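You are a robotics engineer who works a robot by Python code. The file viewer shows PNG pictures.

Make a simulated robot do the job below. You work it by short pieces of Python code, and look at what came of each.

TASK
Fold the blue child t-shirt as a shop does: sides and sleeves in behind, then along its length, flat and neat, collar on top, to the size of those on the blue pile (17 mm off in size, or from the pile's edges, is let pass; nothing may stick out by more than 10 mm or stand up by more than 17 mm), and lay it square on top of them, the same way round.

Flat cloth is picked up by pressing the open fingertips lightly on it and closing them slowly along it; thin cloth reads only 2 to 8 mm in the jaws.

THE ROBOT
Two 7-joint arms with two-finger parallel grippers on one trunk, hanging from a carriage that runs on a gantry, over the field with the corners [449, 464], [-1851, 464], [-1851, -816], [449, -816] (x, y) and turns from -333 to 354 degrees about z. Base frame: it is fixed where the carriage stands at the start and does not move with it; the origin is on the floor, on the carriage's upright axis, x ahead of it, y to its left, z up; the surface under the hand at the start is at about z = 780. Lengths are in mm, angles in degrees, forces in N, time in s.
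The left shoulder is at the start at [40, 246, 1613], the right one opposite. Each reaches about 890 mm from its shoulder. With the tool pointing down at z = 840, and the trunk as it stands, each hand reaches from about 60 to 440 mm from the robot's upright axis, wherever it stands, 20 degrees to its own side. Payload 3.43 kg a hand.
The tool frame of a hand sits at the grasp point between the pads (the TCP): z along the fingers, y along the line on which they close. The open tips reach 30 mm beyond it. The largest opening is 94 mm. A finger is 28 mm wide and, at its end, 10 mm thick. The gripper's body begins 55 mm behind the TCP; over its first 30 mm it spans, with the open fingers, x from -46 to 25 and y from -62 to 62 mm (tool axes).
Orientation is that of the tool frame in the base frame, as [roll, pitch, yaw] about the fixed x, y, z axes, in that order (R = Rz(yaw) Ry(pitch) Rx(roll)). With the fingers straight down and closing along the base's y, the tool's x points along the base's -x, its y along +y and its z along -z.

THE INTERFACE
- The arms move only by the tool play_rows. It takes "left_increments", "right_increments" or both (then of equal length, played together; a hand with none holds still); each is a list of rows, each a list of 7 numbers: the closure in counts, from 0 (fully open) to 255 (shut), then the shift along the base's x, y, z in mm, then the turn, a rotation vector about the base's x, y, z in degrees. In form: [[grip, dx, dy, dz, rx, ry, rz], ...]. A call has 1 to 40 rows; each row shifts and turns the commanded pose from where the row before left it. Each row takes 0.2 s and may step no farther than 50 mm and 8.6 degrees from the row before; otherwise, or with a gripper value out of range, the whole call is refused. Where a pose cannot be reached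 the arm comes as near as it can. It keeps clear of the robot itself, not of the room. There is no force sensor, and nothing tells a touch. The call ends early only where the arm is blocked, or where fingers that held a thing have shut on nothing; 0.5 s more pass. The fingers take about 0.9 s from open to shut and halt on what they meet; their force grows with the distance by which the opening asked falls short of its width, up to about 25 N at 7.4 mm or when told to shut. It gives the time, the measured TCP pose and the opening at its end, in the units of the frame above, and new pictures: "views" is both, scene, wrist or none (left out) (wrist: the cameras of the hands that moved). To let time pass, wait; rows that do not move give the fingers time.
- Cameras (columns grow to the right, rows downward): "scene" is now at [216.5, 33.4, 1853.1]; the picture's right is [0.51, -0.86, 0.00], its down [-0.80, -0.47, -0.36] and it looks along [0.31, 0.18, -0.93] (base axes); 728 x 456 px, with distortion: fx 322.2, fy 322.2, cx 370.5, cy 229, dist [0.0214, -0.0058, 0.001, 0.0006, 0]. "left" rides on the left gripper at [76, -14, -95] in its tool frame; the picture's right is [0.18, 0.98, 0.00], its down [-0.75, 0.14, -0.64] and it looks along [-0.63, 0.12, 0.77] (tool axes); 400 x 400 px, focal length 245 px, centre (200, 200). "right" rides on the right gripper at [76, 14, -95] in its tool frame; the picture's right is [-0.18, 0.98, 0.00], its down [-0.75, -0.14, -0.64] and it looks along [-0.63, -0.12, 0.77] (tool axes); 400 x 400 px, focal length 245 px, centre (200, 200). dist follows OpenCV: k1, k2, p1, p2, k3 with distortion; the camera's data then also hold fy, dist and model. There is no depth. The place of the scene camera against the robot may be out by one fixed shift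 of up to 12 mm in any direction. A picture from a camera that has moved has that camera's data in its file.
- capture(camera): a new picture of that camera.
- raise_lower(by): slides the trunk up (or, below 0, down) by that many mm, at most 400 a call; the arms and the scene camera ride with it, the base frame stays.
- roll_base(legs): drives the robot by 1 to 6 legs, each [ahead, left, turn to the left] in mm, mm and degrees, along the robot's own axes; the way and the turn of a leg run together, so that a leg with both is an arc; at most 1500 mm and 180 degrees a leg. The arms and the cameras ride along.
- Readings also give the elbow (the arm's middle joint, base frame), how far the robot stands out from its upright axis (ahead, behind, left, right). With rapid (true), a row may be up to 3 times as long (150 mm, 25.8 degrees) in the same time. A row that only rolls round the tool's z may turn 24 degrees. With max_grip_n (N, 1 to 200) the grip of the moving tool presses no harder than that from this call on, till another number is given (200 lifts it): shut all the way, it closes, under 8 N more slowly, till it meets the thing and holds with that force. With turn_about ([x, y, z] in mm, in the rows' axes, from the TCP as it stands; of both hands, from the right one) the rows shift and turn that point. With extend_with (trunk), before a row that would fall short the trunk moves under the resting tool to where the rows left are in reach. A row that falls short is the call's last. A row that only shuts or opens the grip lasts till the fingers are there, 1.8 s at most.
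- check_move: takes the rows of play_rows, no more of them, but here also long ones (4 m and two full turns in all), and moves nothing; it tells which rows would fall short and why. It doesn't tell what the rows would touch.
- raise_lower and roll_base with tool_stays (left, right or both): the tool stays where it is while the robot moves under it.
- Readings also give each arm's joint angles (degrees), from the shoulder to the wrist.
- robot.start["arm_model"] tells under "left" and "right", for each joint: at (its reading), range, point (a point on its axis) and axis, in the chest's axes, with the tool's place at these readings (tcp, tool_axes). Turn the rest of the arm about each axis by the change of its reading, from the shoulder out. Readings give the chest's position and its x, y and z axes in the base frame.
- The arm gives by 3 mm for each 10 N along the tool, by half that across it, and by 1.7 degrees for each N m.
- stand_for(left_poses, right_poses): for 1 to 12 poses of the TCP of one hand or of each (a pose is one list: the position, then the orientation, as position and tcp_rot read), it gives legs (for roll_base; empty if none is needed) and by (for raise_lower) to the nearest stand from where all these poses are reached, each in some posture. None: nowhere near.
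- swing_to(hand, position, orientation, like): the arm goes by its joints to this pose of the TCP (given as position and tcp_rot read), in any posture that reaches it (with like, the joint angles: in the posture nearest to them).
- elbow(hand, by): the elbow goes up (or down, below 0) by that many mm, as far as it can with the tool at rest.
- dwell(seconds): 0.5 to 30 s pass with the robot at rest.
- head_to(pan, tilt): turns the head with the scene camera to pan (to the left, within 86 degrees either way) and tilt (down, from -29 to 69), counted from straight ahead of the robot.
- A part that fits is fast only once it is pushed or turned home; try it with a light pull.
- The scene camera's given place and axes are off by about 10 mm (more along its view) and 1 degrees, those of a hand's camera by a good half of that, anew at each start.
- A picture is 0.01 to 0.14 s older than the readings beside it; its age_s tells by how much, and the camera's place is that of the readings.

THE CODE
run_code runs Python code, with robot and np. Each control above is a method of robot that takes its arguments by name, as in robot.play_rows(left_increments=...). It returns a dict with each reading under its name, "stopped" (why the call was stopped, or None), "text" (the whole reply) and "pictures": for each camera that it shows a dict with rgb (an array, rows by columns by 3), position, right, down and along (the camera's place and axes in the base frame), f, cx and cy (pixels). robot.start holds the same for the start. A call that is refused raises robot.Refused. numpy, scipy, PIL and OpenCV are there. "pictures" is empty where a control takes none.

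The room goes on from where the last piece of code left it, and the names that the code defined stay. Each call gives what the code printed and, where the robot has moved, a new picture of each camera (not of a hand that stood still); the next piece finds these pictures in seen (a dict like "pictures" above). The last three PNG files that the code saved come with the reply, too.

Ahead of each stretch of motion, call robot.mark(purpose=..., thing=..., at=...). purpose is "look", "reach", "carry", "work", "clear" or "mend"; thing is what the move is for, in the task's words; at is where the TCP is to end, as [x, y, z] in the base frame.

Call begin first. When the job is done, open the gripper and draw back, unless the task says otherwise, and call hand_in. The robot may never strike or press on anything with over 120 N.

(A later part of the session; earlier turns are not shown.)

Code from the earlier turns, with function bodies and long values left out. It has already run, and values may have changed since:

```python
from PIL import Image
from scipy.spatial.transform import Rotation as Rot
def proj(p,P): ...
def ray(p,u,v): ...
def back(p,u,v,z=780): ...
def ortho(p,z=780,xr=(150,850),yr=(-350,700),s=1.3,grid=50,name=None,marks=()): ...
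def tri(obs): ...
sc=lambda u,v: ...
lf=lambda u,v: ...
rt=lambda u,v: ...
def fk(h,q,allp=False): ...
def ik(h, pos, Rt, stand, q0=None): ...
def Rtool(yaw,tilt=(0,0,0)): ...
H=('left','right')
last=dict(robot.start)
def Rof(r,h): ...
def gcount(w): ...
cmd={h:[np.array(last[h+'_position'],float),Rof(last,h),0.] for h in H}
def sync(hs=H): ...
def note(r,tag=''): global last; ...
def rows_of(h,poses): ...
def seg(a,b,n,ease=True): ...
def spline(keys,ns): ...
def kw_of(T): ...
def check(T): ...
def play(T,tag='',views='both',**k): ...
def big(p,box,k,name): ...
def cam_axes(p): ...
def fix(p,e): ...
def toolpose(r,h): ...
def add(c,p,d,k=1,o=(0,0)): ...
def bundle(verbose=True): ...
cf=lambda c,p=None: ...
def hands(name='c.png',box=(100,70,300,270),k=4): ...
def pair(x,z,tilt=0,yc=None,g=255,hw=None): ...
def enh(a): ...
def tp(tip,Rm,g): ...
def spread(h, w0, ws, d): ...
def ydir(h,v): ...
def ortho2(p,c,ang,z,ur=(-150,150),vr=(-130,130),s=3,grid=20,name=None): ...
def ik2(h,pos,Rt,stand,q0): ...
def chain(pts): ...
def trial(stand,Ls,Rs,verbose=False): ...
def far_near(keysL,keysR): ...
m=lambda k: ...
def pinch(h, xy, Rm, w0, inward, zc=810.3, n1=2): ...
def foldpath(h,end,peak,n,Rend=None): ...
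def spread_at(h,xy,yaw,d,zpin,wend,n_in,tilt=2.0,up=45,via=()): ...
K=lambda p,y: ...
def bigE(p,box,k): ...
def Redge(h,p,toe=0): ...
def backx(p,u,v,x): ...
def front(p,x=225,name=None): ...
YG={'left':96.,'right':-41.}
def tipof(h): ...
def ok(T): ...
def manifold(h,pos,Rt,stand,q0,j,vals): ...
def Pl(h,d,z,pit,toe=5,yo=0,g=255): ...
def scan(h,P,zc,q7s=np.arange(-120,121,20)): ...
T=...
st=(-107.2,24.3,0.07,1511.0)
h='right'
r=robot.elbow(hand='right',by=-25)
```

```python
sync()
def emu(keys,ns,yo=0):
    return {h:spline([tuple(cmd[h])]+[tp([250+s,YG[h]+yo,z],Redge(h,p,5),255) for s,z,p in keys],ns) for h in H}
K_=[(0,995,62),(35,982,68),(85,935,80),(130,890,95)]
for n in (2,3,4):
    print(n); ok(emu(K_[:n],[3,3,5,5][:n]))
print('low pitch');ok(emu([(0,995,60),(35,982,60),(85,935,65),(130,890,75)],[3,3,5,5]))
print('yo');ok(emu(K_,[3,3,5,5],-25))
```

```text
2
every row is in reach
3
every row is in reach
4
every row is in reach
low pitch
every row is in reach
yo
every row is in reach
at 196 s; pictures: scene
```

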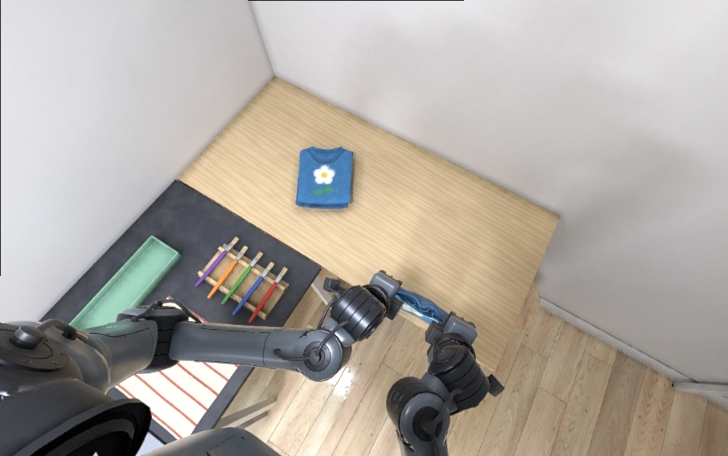

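```python
for fw,dn in [(150,50),(150,20),(170,40),(130,60),(180,0)]:
  for pe in (120,130):
    K2=K_+[(130-fw,890+dn,95),(165-fw,852+dn,95+(pe-95)*0.6),(182-fw,830+dn,pe),(182-fw+25,830+dn+40,pe)]
    print(fw,dn,pe,end=': ');ok(emu(K2,[3,3,4,4,8,4,3,3]))
Ps=robot.capture(camera='scene')['pictures']['scene']
ortho2(cf('scene',Ps),(505,488),31,808,ur=(-160,160),vr=(-140,140),s=3,name='a.png');
for h in H: print(h,tipof(h).round(1))
```

```text
150 50 120: right hand would fall short: row 26, 27, 28, 29 (row 26: the arm would meet the robot's body; short by 5.0 mm and 1.0 degrees; another posture of the arm reaches the last pose; with extend_with the robot looks for a place from which the rows are in reach)
150 50 130: left hand would fall short: row 29, 30 (row 29: joint 3 at its end (1 is at the shoulder); short by 11.0 mm and 5.0 degrees; another posture of the arm reaches the last pose; with extend_with the robot looks for a place from which the rows are in reach)
right hand would fall short: row 26, 27, 28, 29 (row 26: the arm would meet the robot's body; short by 17.0 mm and 5.0 degrees; another posture of the arm reaches the last pose; with extend_with the robot looks for a place from which the rows are in reach)
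150 20 120: every row is in reach
150 20 130: left hand would fall short: row 29 (row 29: the arm is stretched; short by 4.0 mm and 2.0 degrees; another posture of the arm reaches the last pose; with extend_with the robot looks for a place from which the rows are in reach)
right hand would fall short: row 25, 26, 27, 28, 29 (row 25: the arm would meet the robot's body; short by 6.0 mm and 2.0 degrees; another posture of the arm reaches the last pose; with extend_with the robot looks for a place from which the rows are in reach)
170 40 120: right hand would fall short: row 27, 28, 29 (row 27: the arm would meet the robot's body; short by 11.0 mm and 3.0 degrees; another posture of the arm reaches the last pose; with extend_with the robot looks for a place from which the rows are in reach)
170 40 130: left hand would fall short: row 29 (row 29: joint 3 at its end (1 is at the shoulder); short by 7.0 mm and 3.0 degrees; another posture of the arm reaches the last pose; with extend_with the robot looks for a place from which the rows are in reach)
right hand would fall short: row 26, 27, 28, 29 (row 26: the arm would meet the robot's body; short by 14.0 mm and 4.0 degrees; another posture of the arm reaches the last pose; with extend_with the robot looks for a place from which the rows are in reach)
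130 60 120: left hand would fall short: row 29 (row 29: the arm can't take that pose from this posture; short by 5.0 mm and 2.0 degrees; another posture of the arm reaches the last pose; with extend_with the robot looks for a place from which the rows are in reach)
right hand would fall short: row 26, 27, 28, 29 (row 26: the arm would meet the robot's body; short by 12.0 mm and 3.0 degrees; another posture of the arm reaches the last pose; with extend_with the robot looks for a place from which the rows are in reach)
130 60 130: left hand would fall short: row 28, 29, 30 (row 28: joint 3 at its end (1 is at the shoulder); short by 5.0 mm and 2.0 degrees; another posture of the arm reaches the last pose; with extend_with the robot looks for a place from which the rows are in reach)
right hand would fall short: row 25, 27, 28, 29 (row 25: the arm would meet the robot's body; short by 9.0 mm and 2.0 degrees; another posture of the arm reaches the last pose; with extend_with the robot looks for a place from which the rows are in reach)
180 0 120: every row is in reach
180 0 130: every row is in reach
left [ 249.8   94.8 1025.3]
right [ 249.9  -41.6 1025.5]
at 196 s; pictures: scene, a.png
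```

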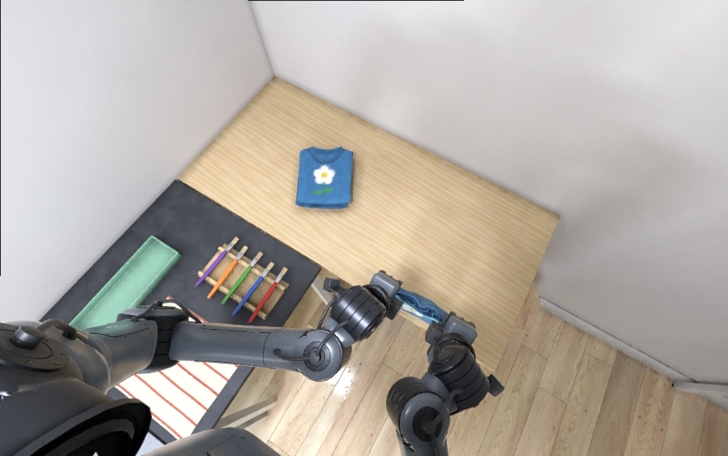

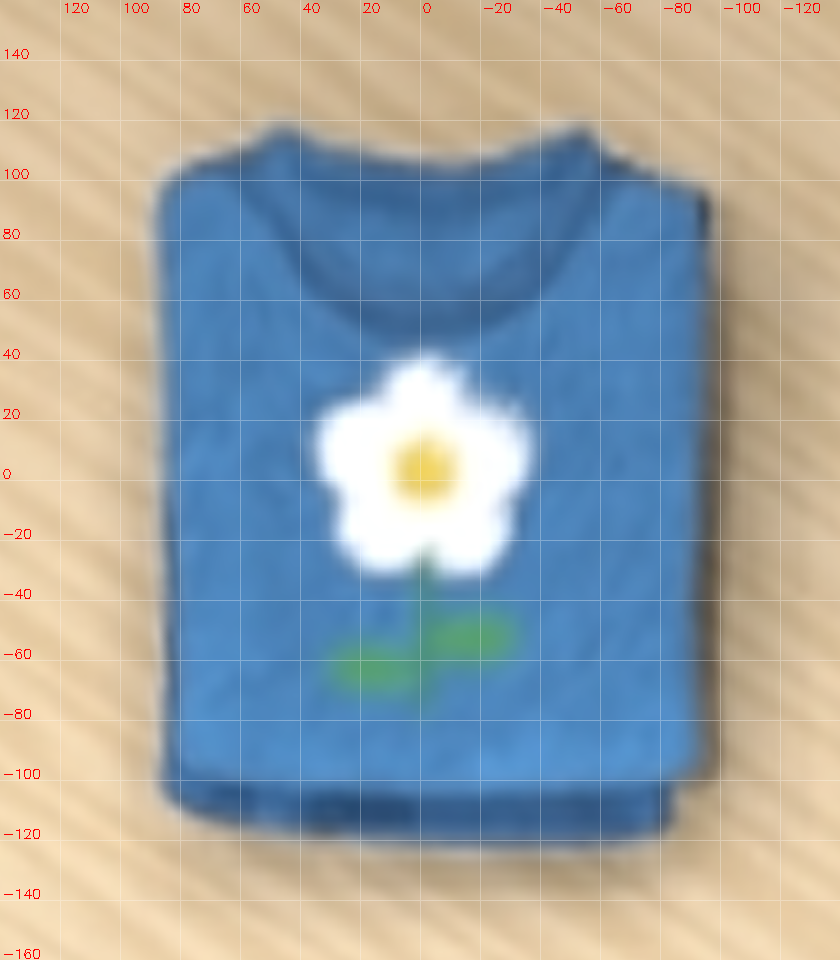

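```python
Ph={h:robot.capture(camera=h)['pictures'][h] for h in H}
Image.fromarray(np.hstack([np.array(Image.fromarray(Ph[h]['rgb']).crop((90,10,290,260)).resize((800,1000),Image.LANCZOS)) for h in H])).save('b.png')
ps=cf('scene',Ps)
print('corner',back(ps,273,77,780).round(0),back(ps,178,181,780).round(0),back(ps,559,217,780).round(0))
```

```text
corner [785. 925. 780.] [242. 916. 780.] [ 785. -244.  780.]
at 196 s; pictures: b.png
```

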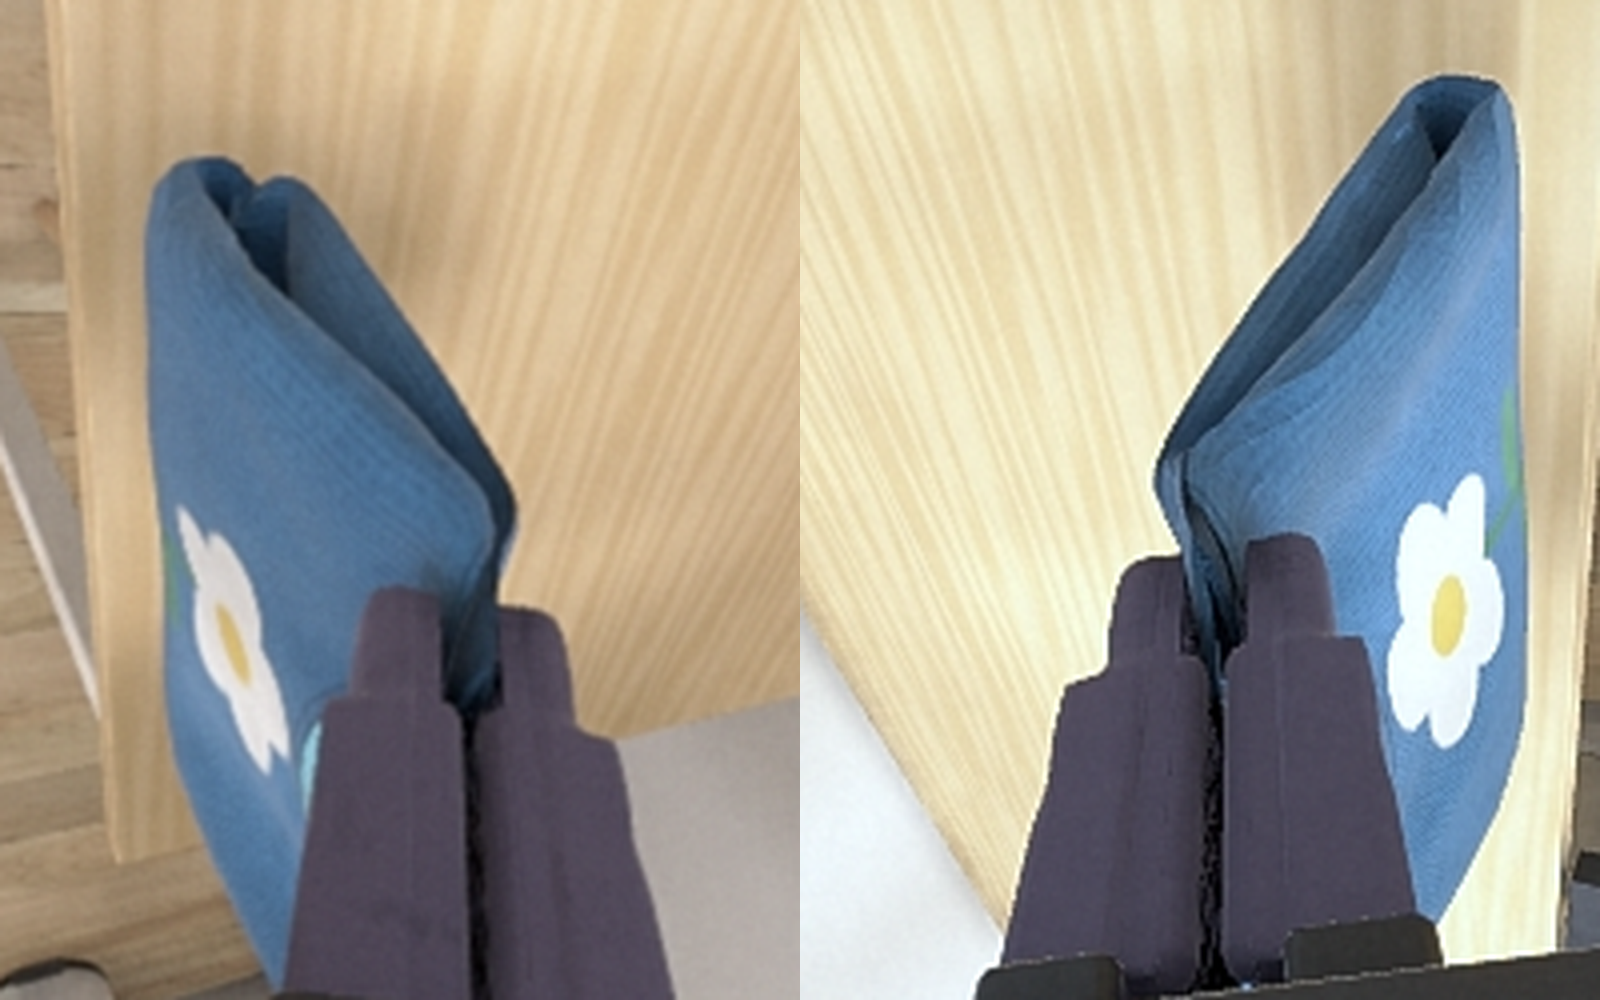

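```python
pl,pr=cf('left',Ph['left']),cf('right',Ph['right'])
L=lambda x,y:(90+x/4,10+y/4)
Rr=lambda x,y:(90+(x-800)/4,10+y/4)
print('flower',tri([(pl,*L(233,643)),(pr,*Rr(1450,615))]))
for z in (838,845):
    print(z,'L',[back(pl,*L(*p),z).round(0) for p in [(150,195),(200,157),(290,178),(320,200)]])
    print(z,'R',[back(pr,*Rr(*p),z).round(0) for p in [(1408,95),(1450,75),(1503,88)]])
print('table edge',back(pl,*L(60,200),780).round(0),back(pr,*Rr(1595,600),780).round(0))
```

```text
flower (array([250.13864701,  25.57262955, 932.86288615]), [0.18020392144507474, 0.18020392144519512])
838 L [array([257.,  99., 838.]), array([270., 108., 838.]), array([295., 105., 838.]), array([304., 100., 838.])]
838 R [array([289., -65., 838.]), array([278., -68., 838.]), array([265., -64., 838.])]
845 L [array([255., 101., 845.]), array([268., 110., 845.]), array([292., 107., 845.]), array([301., 102., 845.])]
845 R [array([287., -66., 845.]), array([276., -70., 845.]), array([263., -66., 845.])]
table edge [245.  78. 780.] [243. 132. 780.]
at 196 s; pictures: none, as the robot has not moved
```

```python
robot.mark(purpose='carry',thing='folded blue t-shirt',at=[372,408,1052])
r=robot.roll_base(legs=[[238.3,148.4,30.8]]);note(r,'topile');sync()
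for h in H: print(h,tipof(h).round(1))
print(r['chest axes'])
Ph={h:robot.capture(camera=h)['pictures'][h] for h in H};Ps=robot.capture(camera='scene')['pictures']['scene']
Image.fromarray(np.hstack([Ph['left']['rgb'],Ph['right']['rgb']])).resize((1600,800),Image.LANCZOS).save('b.png')
Image.fromarray(Ps['rgb']).resize((1456,912),Image.LANCZOS).save('a.png')
```

```text
topile t 198.3 stopped None base [80.9, 228.6, 31.4] chest [84.9, 228.6, 1511.1]
   left [339.1, 470.6, 1052.0] [152.0, 4.4, 119.0] w 6.7 q [-0.5, 24.0, -60.8, 119.9, 52.8, -75.5, -80.4] cmd [ 235.8   97.4 1051.7]
   right [413.1, 349.5, 1052.0] [-152.0, 4.6, -56.3] w 6.7 q [-15.6, 2.2, -43.2, 118.3, 65.9, -65.2, -119.6] cmd [ 235.9  -44.2 1051.9]
left [ 352.4  475.7 1025.6]
right [ 423.6  359.1 1025.6]
[[0.8523, 0.523, 0.0002], [-0.523, 0.8523, 0.0001], [-0.0001, -0.0002, 1.0]]
at 199 s; pictures: scene, right, left, b.png, a.png
```

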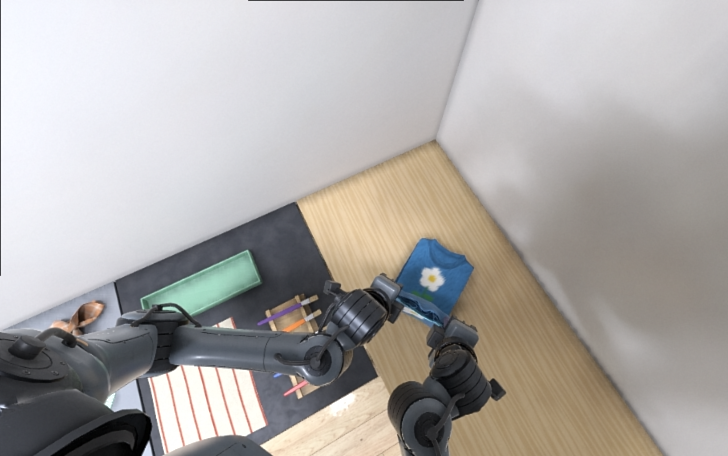

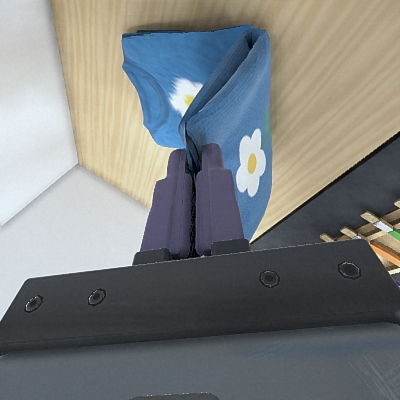

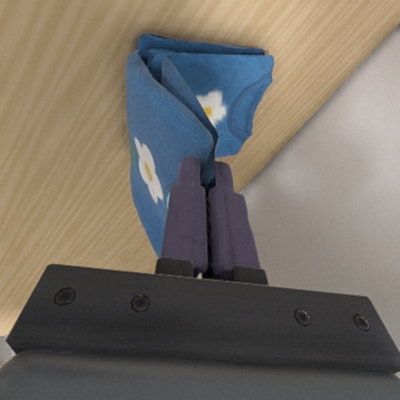

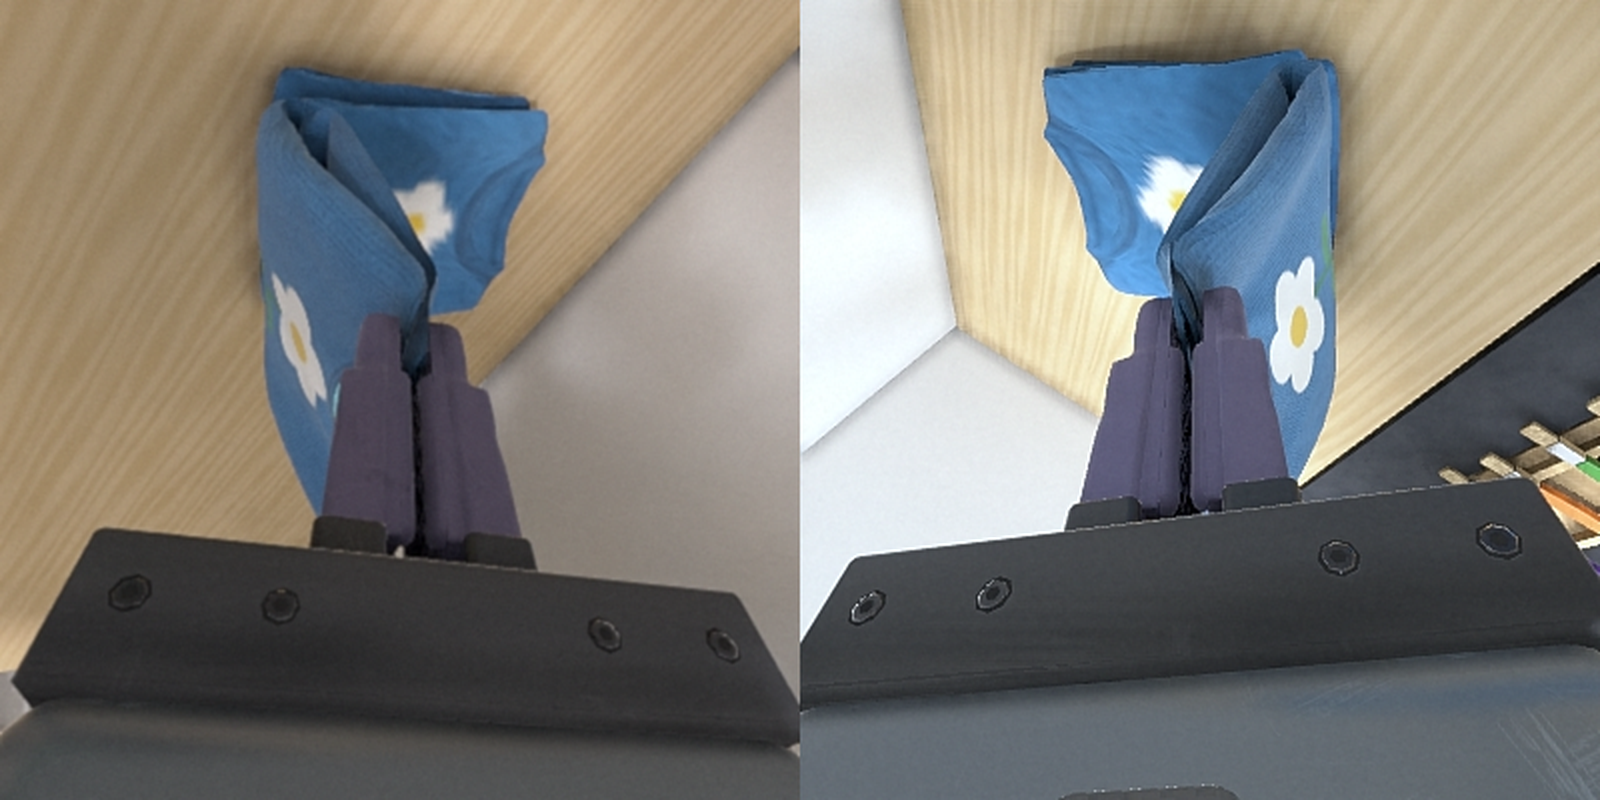

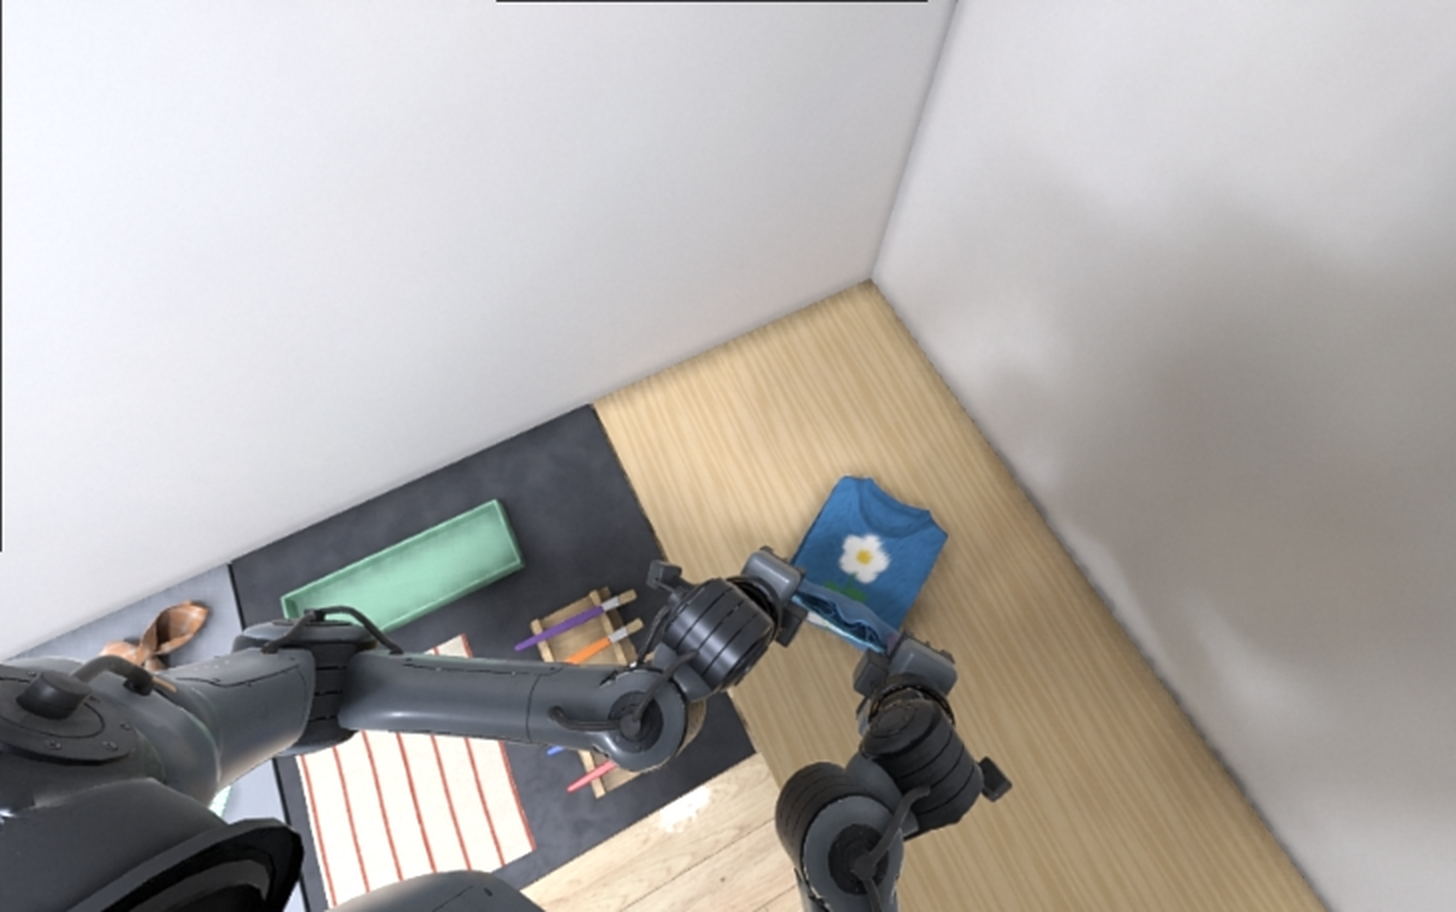

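```python
P20=dict(Ph,scene=Ps)
pl,pr,ps=cf('left',Ph['left']),cf('right',Ph['right']),cf('scene',Ps)
Image.fromarray(np.hstack([np.array(Image.fromarray(Ph[h]['rgb']).crop((110,10,290,170)).resize((900,800),Image.LANCZOS)) for h in H])).save('b.png')
Image.fromarray(np.hstack([ortho2(p,(505,488),31,808,ur=(-150,140),vr=(-120,120),s=2.5) for p in (pl,ps,pr)])).save('a.png')
```

```text
at 199 s; pictures: b.png, a.png
```

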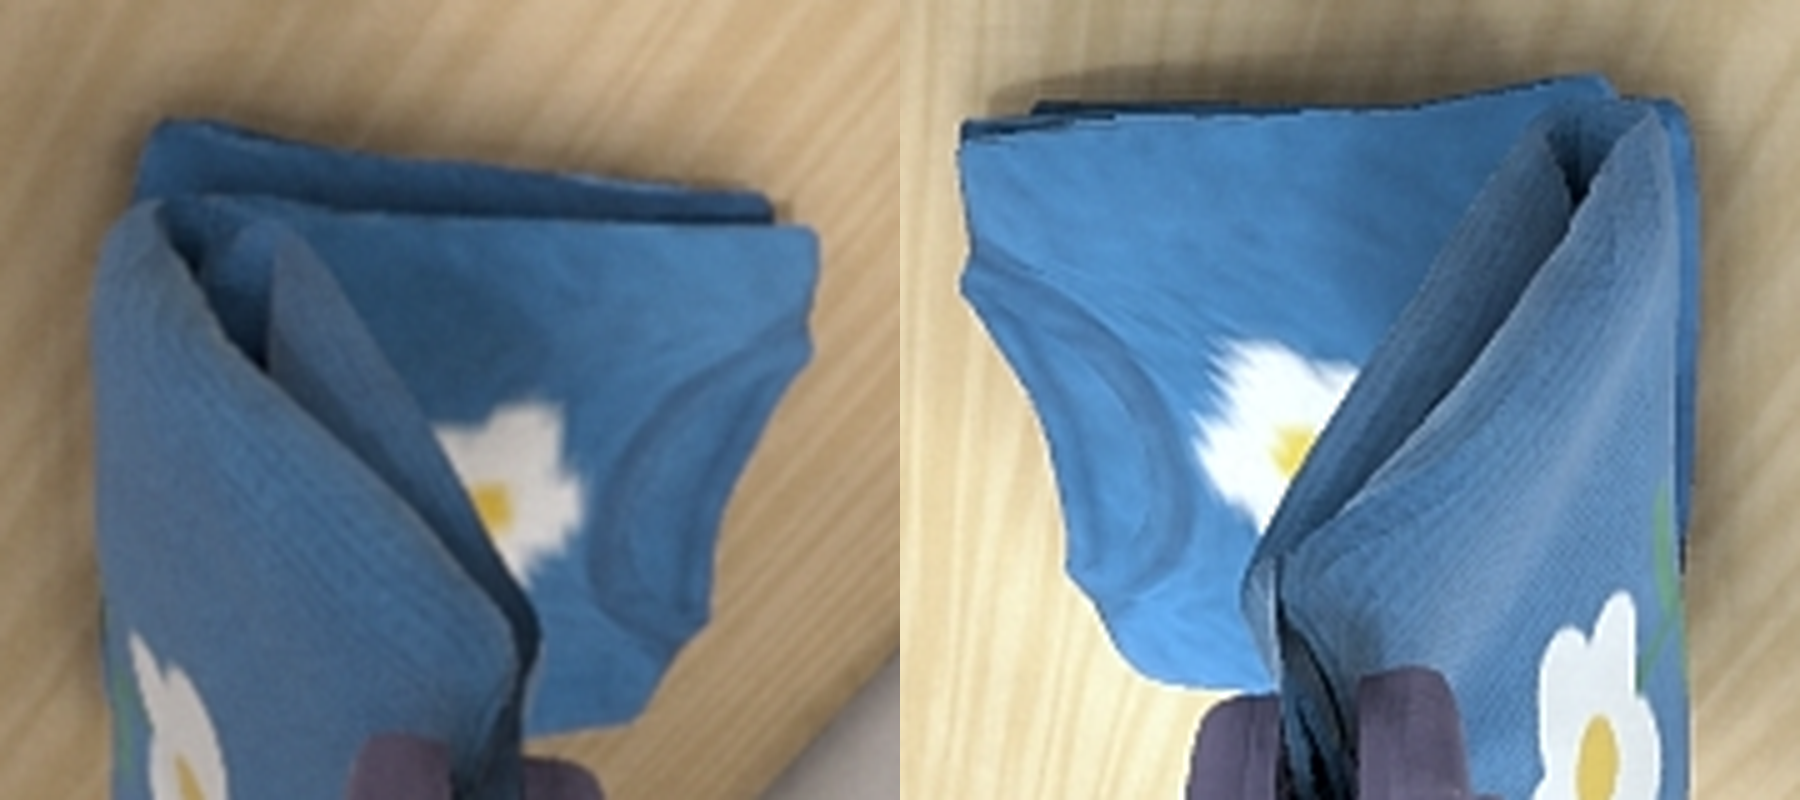

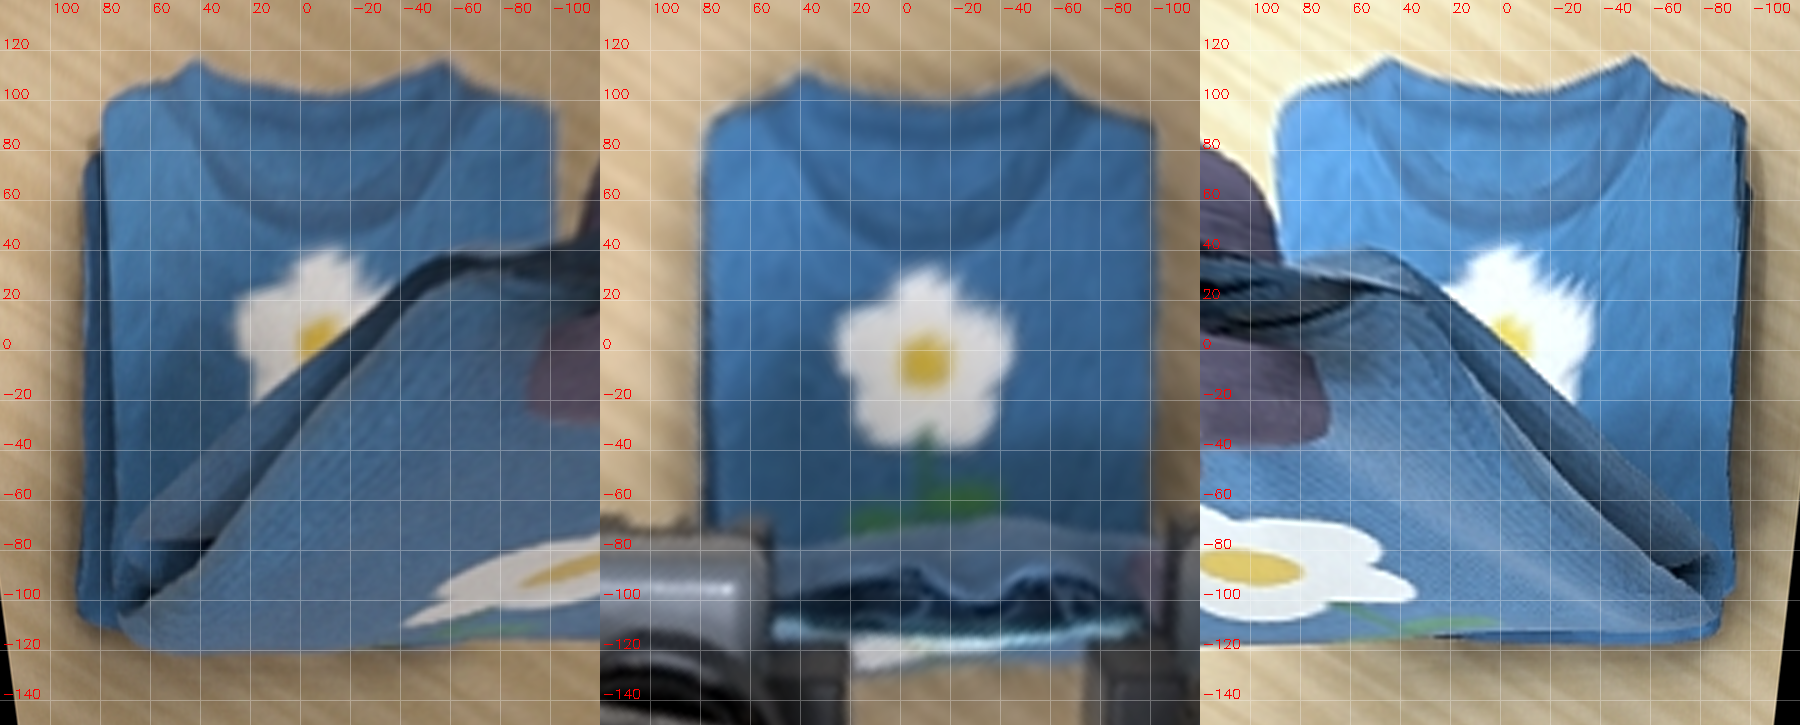

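```python
L=lambda x,y:(110+x/5,10+y/5)
Rr=lambda x,y:(110+(x-900)/5,10+y/5)
def uv(P,c=(505,488),ang=31):
    a=np.radians(ang);d=np.array(P[:2])-c
    return np.array([d@[np.cos(a),np.sin(a)],d@[-np.sin(a),np.cos(a)],P[2]]).round(1)
for n,a,b in [('tipL',(812,354),(1067,574)),('tipR',(710,622),(961,288)),('flower',(489,508),(1295,453)),('neck',(590,555),(1193,500)),('shL',(817,231),(1140,680)),('shR',(634,722),(960,142)),('pk flower',(192,790),(1598,765))]:
    X,e=tri([(pl,*L(*a)),(pr,*Rr(*b))]);print(n,X.round(1),uv(X),np.round(e,1))
for h in H: print(h,uv(tipof(h)))
print('L edge top',[uv(back(pl,*L(*p),812)) for p in [(817,228),(600,222),(400,210),(250,195)]])
print('L edge low',[uv(back(pl,*L(*p),792)) for p in [(765,192),(600,175),(400,155),(165,120)]])
print('R edge top',[uv(back(pr,*Rr(*p),812)) for p in [(960,142),(1150,120),(1400,108),(1600,75)]])
print('R edge low',[uv(back(pr,*Rr(*p),792)) for p in [(1040,102),(1200,103),(1680,105),(1698,200),(1695,450)]])
print('loop L',[uv(back(pl,*L(*p),838)) for p in [(100,245),(150,200),(290,235)]])
print('loop R',[uv(back(pr,*Rr(*p),838)) for p in [(1540,120),(1590,100),(1660,105)]])
```

```text
tipL [579.7 583.6 810.6] [113.3  43.5 810.6] [0.5 0.5]
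tipR [630.8 498.8 810.9] [113.4 -55.6 810.9] [0.2 0.2]
flower [510.7 484.7 809.9] [  3.2  -5.7 809.9] [0.7 0.7]
neck [526.4 494.4 841.5] [ 21.6  -5.5 841.5] [0.4 0.4]
shL [538.7 602.9 818.7] [ 88.1  81.2 818.7] [0.5 0.5]
shR [629.9 452.2 815.7] [ 88.7 -95.  815.7] [0.2 0.2]
pk flower [390.9 418.5 929.5] [-1.336e+02 -8.000e-01  9.295e+02] [1.8 1.8]
left [-137.2   68.  1025.6]
right [-136.1  -68.6 1025.6]
L edge top [array([ 93.6,  80.3, 812. ]), array([ 15.3,  77.1, 812. ]), array([-45.5,  76.1, 812. ]), array([-85.3,  76.7, 812. ])]
L edge low [array([ 87.3,  83.4, 792. ]), array([ 25.9,  83.4, 792. ]), array([-37.3,  83.2, 792. ]), array([-99.5,  85.4, 792. ])]
R edge top [array([ 92.5, -94.2, 812. ]), array([ 25.4, -94.8, 812. ]), array([-46.9, -92. , 812. ]), array([-96.1, -94.5, 812. ])]
R edge low [array([ 76.5, -97.8, 792. ]), array([ 22.5, -93.4, 792. ]), array([-108.1,  -83. ,  792. ]), array([-112.7,  -63.2,  792. ]), array([-113.2,   -1.9,  792. ])]
loop L [array([-128. ,   72.3,  838. ]), array([-117.6,   81.4,  838. ]), array([-85.6,  76.6, 838. ])]
loop R [array([-91.8, -93. , 838. ]), array([-102.8,  -95.7,  838. ]), array([-117.2,  -93.7,  838. ])]
at 199 s; pictures: none, as the robot has not moved
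```

```python
from scipy.optimize import minimize
def elast(z,pit,ell,Lc=177,N=24,th0=None):
    ds=Lc/N;B=ell**3;a0=np.radians(pit)
    def xy(th): return np.cumsum(np.cos(th))*ds, z-np.cumsum(np.sin(th))*ds
    def En(th):
        x,zz=xy(th);d=np.diff(np.r_[a0,th])
        return 0.5*B*np.sum(d*d)/ds+0.5*B*d[0]**2/ds+ds*np.sum(zz)+ds*5*np.sum(np.minimum(zz-10,0)**2)
    r=minimize(En,np.linspace(a0,np.pi*0.75,N) if th0 is None else th0,method='BFGS')
    x,zz=xy(r.x);return x[-1]-10,r.x,x,zz
for ell in (35,55,80):
    th=None;o=[]
    for z,p in [(184,64),(176,68),(160,74),(135,82),(105,90),(80,97),(55,107),(35,115),(22,120)]:
        xe,th,x,zz=elast(z,p,ell,th0=th);o.append((z,p,int(round(xe))))
    print(ell,o, 'free',round(elast(400,62,ell)[0]+10,1))
```

```text
35 [(184, 64, -17), (176, 68, -41), (160, 74, -64), (135, 82, -88), (105, 90, -120), (80, 97, -144), (55, 107, -165), (35, 115, -177), (22, 120, -183)] free 7.9
55 [(184, 64, 16), (176, 68, 46), (160, 74, 71), (135, 82, 91), (105, 90, 109), (80, 97, 124), (55, 107, 137), (35, 115, 148), (22, 120, 155)] free 18.3
80 [(184, 64, 24), (176, 68, 49), (160, 74, 77), (135, 82, 100), (105, 90, 114), (80, 97, 126), (55, 107, 137), (35, 115, 147), (22, 120, 152)] free 36.5
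at 199 s; pictures: none, as the robot has not moved
```

```python
for ell in (35,55,75):
  for prof in ([(184,75),(176,80),(160,85),(135,90),(105,96),(80,102),(55,110),(35,117),(22,122)],):
    o=[];th=np.linspace(np.radians(122),np.pi,24)
    for z,p in prof[::-1]:
        xe,th,x,zz=elast(z,p,ell,th0=th);o.append((z,p,int(round(xe)),int(np.degrees(th[-1]))))
    print(ell,o[::-1], 'free',[round(elast(400,p,ell)[0]+10,1) for p in (62,75,90)])
```

```text
35 [(184, 75, -23, 110), (176, 80, -46, 133), (160, 85, -68, 160), (135, 90, -91, 180), (105, 96, -122, 180), (80, 102, -146, 179), (55, 110, -166, 180), (35, 117, -178, 180), (22, 122, -183, 179)] free [np.float64(7.9), np.float64(4.3), np.float64(0.0)]
55 [(184, 75, -18, 104), (176, 80, -50, 125), (160, 85, -80, 146), (135, 90, -106, 169), (105, 96, -132, 180), (80, 102, -152, 180), (55, 110, -168, 179), (35, 117, -178, 179), (22, 122, -183, 180)] free [np.float64(18.3), np.float64(9.9), np.float64(0.0)]
75 [(184, 75, 19, 80), (176, 80, -52, 121), (160, 85, -85, 140), (135, 90, -114, 160), (105, 96, -137, 177), (80, 102, -154, 180), (55, 110, -169, 180), (35, 117, -178, 179), (22, 122, -183, 179)] free [np.float64(32.7), np.float64(17.6), np.float64(0.0)]
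at 199 s; pictures: none, as the robot has not moved
```

```python
ANG=31.0;C0=np.array([505.,488.])
def PP(h,u,v,z,pit,g=255,toe=5,half=68.3,rot=0):
    s=1 if h=='left' else -1
    a=np.radians(ANG);eu=np.array([np.cos(a),np.sin(a)]);ev=np.array([-eu[1],eu[0]])
    b=np.radians(ANG+rot);ev2=np.array([-np.sin(b),np.cos(b)])
    xy=C0+u*eu+v*ev+s*half*ev2
    return tp([xy[0],xy[1],z],Rot.from_euler('z',ANG+rot,degrees=True).as_matrix()@Redge(h,pit,toe),g)
def lay(keys,ns,**k): return {h:spline([tuple(cmd[h])]+[PP(h,*q,**k) for q in keys],ns) for h in H}
KA=[(-134,-2,1000,72),(-120,-2,989,77),(-78,-3,980,82)]
KB=[(-37,-4,965,86),(-8,-4.5,943,90),(20,-5,913,95)]
print(ok(lay(KA+KB,[4,3,4,3,3,3])))
T=lay(KA,[4,3,4])
if ok(T):
    robot.mark(purpose='carry',thing='folded blue t-shirt onto the pile',at=[435,443,1010])
    play(T,'lay1')
    P21=last['pictures']
    Image.fromarray(np.hstack([P21['left']['rgb'],P21['right']['rgb']])).resize((1600,800),Image.LANCZOS).save('b.png')
```

```text
every row is in reach
True
every row is in reach
lay1 t 202.1 stopped None base [81.2, 229.0, 31.5] chest [84.9, 228.7, 1511.1]
   left [398.8, 503.3, 1009.6] [172.1, 4.9, 120.3] w 6.7 q [-0.4, -0.1, -30.9, 99.6, 32.5, -90.0, -92.5] cmd [ 399.6  503.9 1009.6]
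   right [472.0, 382.6, 1009.2] [-171.9, 5.1, -58.3] w 6.7 q [3.3, -1.9, -35.6, 95.6, 64.3, -89.7, -118.4] cmd [ 472.6  382.3 1009.6]
at 202 s; pictures: scene, right, left, b.png
```

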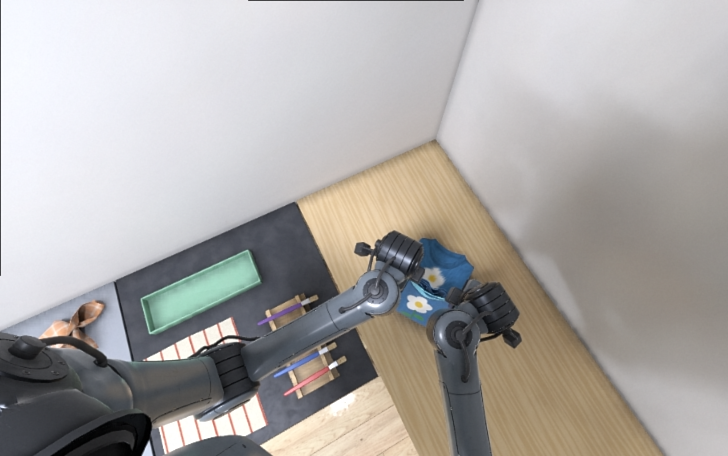

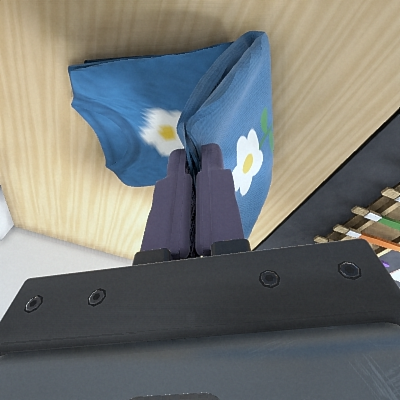

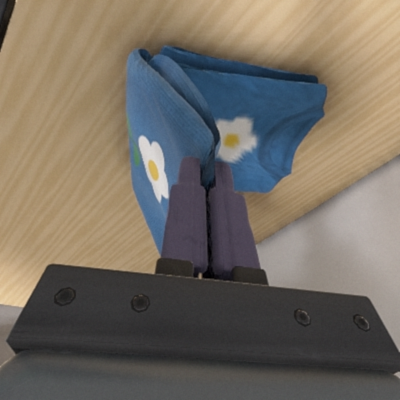

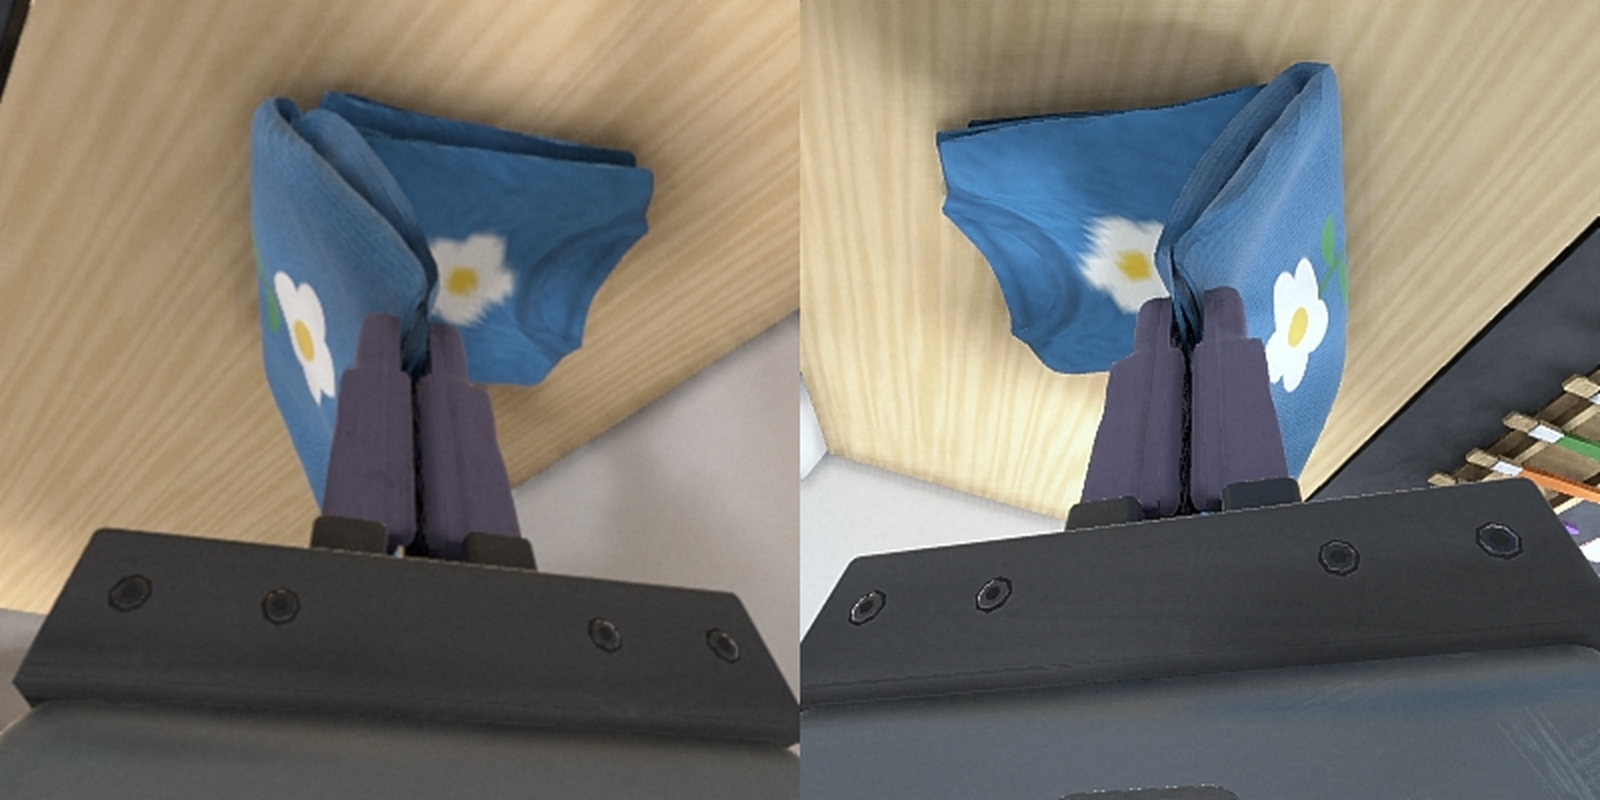

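```python
def tri3(P,z,name='a.png',ur=(-160,140),vr=(-126,114),s=2.5):
    Image.fromarray(np.hstack([ortho2(cf(c,P[c]),C0,ANG,z,ur=ur,vr=vr,s=s) for c in ('left','scene','right') if c in P])).save(name)
tri3(P21,811)
Image.fromarray(np.hstack([enh(np.array(Image.fromarray(P21[h]['rgb']).crop(b).resize((800,800),Image.LANCZOS))) if False else np.array(Image.fromarray(P21[h]['rgb']).crop(b).resize((800,800),Image.LANCZOS)) for h,b in (('left',(115,30,215,130)),('right',(185,15,285,115)))])).save('b.png')
pl,pr=cf('left',P21['left']),cf('right',P21['right'])
X,e=tri([(pl,305/2,342/2),(pr,(1298-800)/2,328/2)]);print('pk flower',uv(X),e)
X,e=tri([(pl,461/2,281/2),(pr,(1135-800)/2,266/2)]);print('pile flower',uv(X),e)
```

```text
pk flower [-106.    -3.8  891.7] [0.4772697901088287, 0.47726979010877213]
pile flower [ -3.3  -5.1 814.5] [1.1237941787752763, 1.1237941787753722]
at 202 s; pictures: a.png, b.png
```

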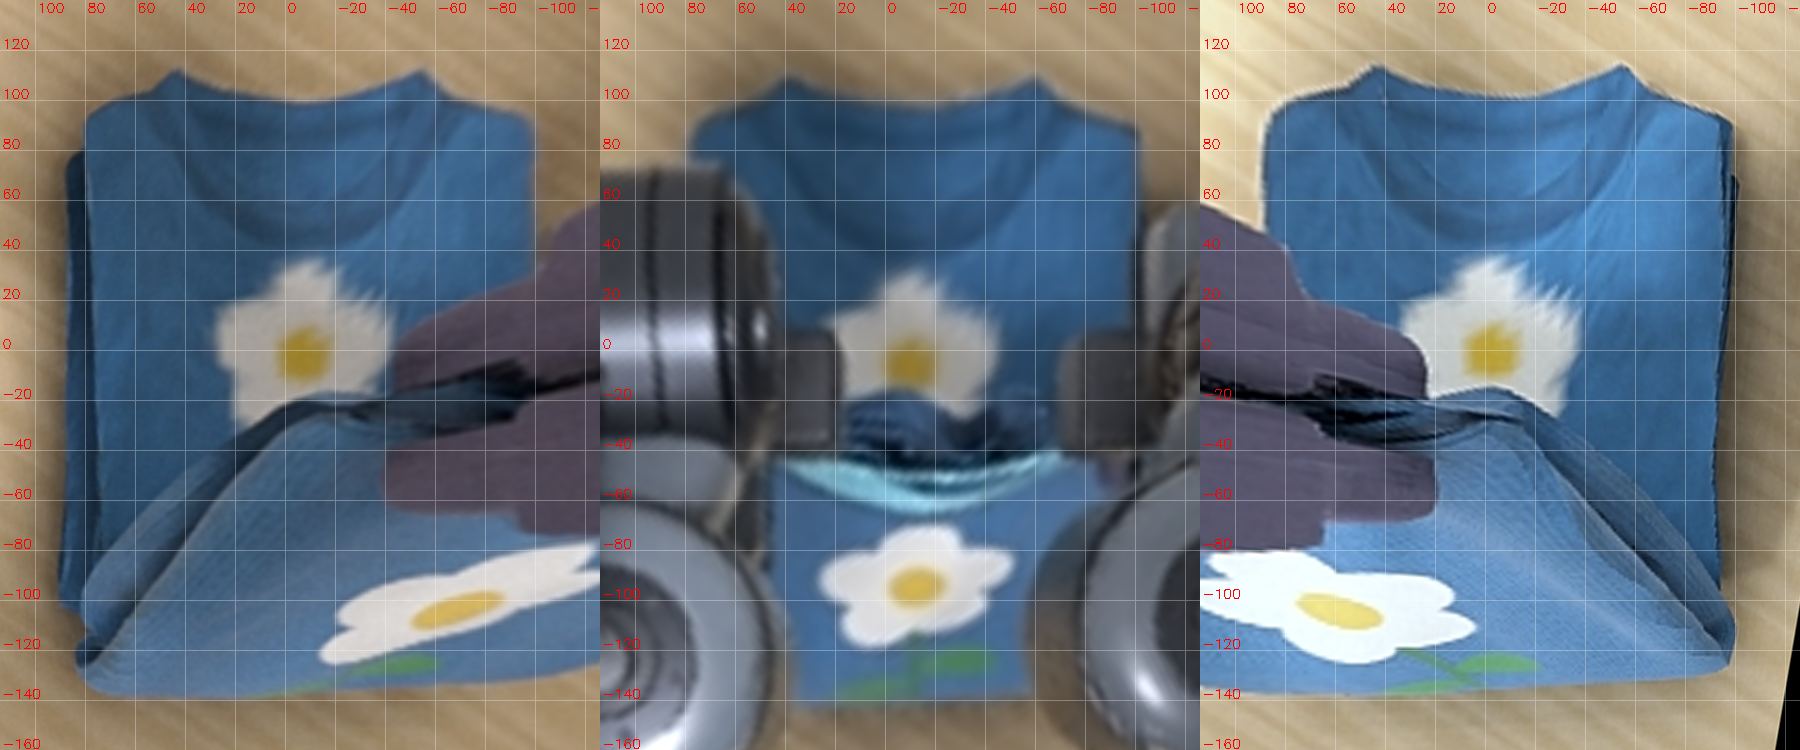

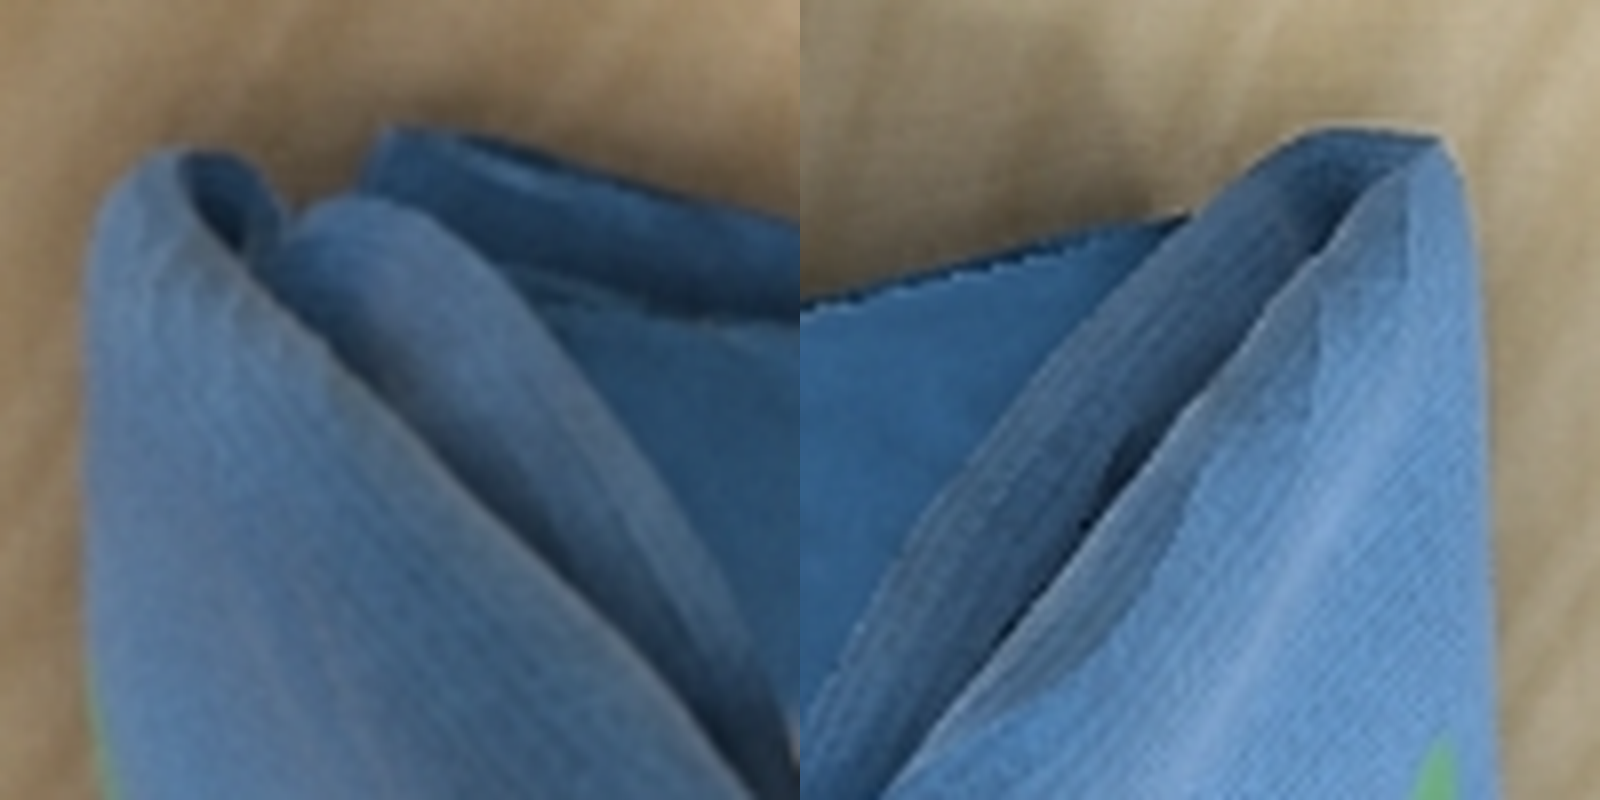

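```python
T={h:spline([tuple(cmd[h]),PP(h,-50,-2,987,85),PP(h,-25,-2,974,88,rot=-0.3),PP(h,3,-2.5,947,91,rot=-0.7)],[4,3,3]) for h in H}
if ok(T):
    robot.mark(purpose='carry',thing='folded blue t-shirt onto the pile',at=[509,488,977])
    play(T,'lay2')
    P22=last['pictures'];tri3(P22,811)
    Image.fromarray(np.hstack([P22['left']['rgb'],P22['right']['rgb']])).resize((1600,800),Image.LANCZOS).save('b.png')
```

```text
every row is in reach
lay2 t 206.6 stopped None base [81.2, 229.0, 31.5] chest [85.0, 228.7, 1511.2]
   left [472.9, 549.3, 977.3] [-179.1, 5.3, 120.5] w 6.7 q [14.9, -10.2, -15.5, 73.1, 16.5, -89.6, -89.9] cmd [473.5 548.9 976.9]
   right [545.1, 427.0, 977.1] [179.1, 5.0, -59.6] w 6.7 q [14.2, -9.4, -15.4, 74.2, 11.8, -89.8, -83.5] cmd [545.1 426.4 976.9]
at 207 s; pictures: scene, right, left, a.png, b.png
```

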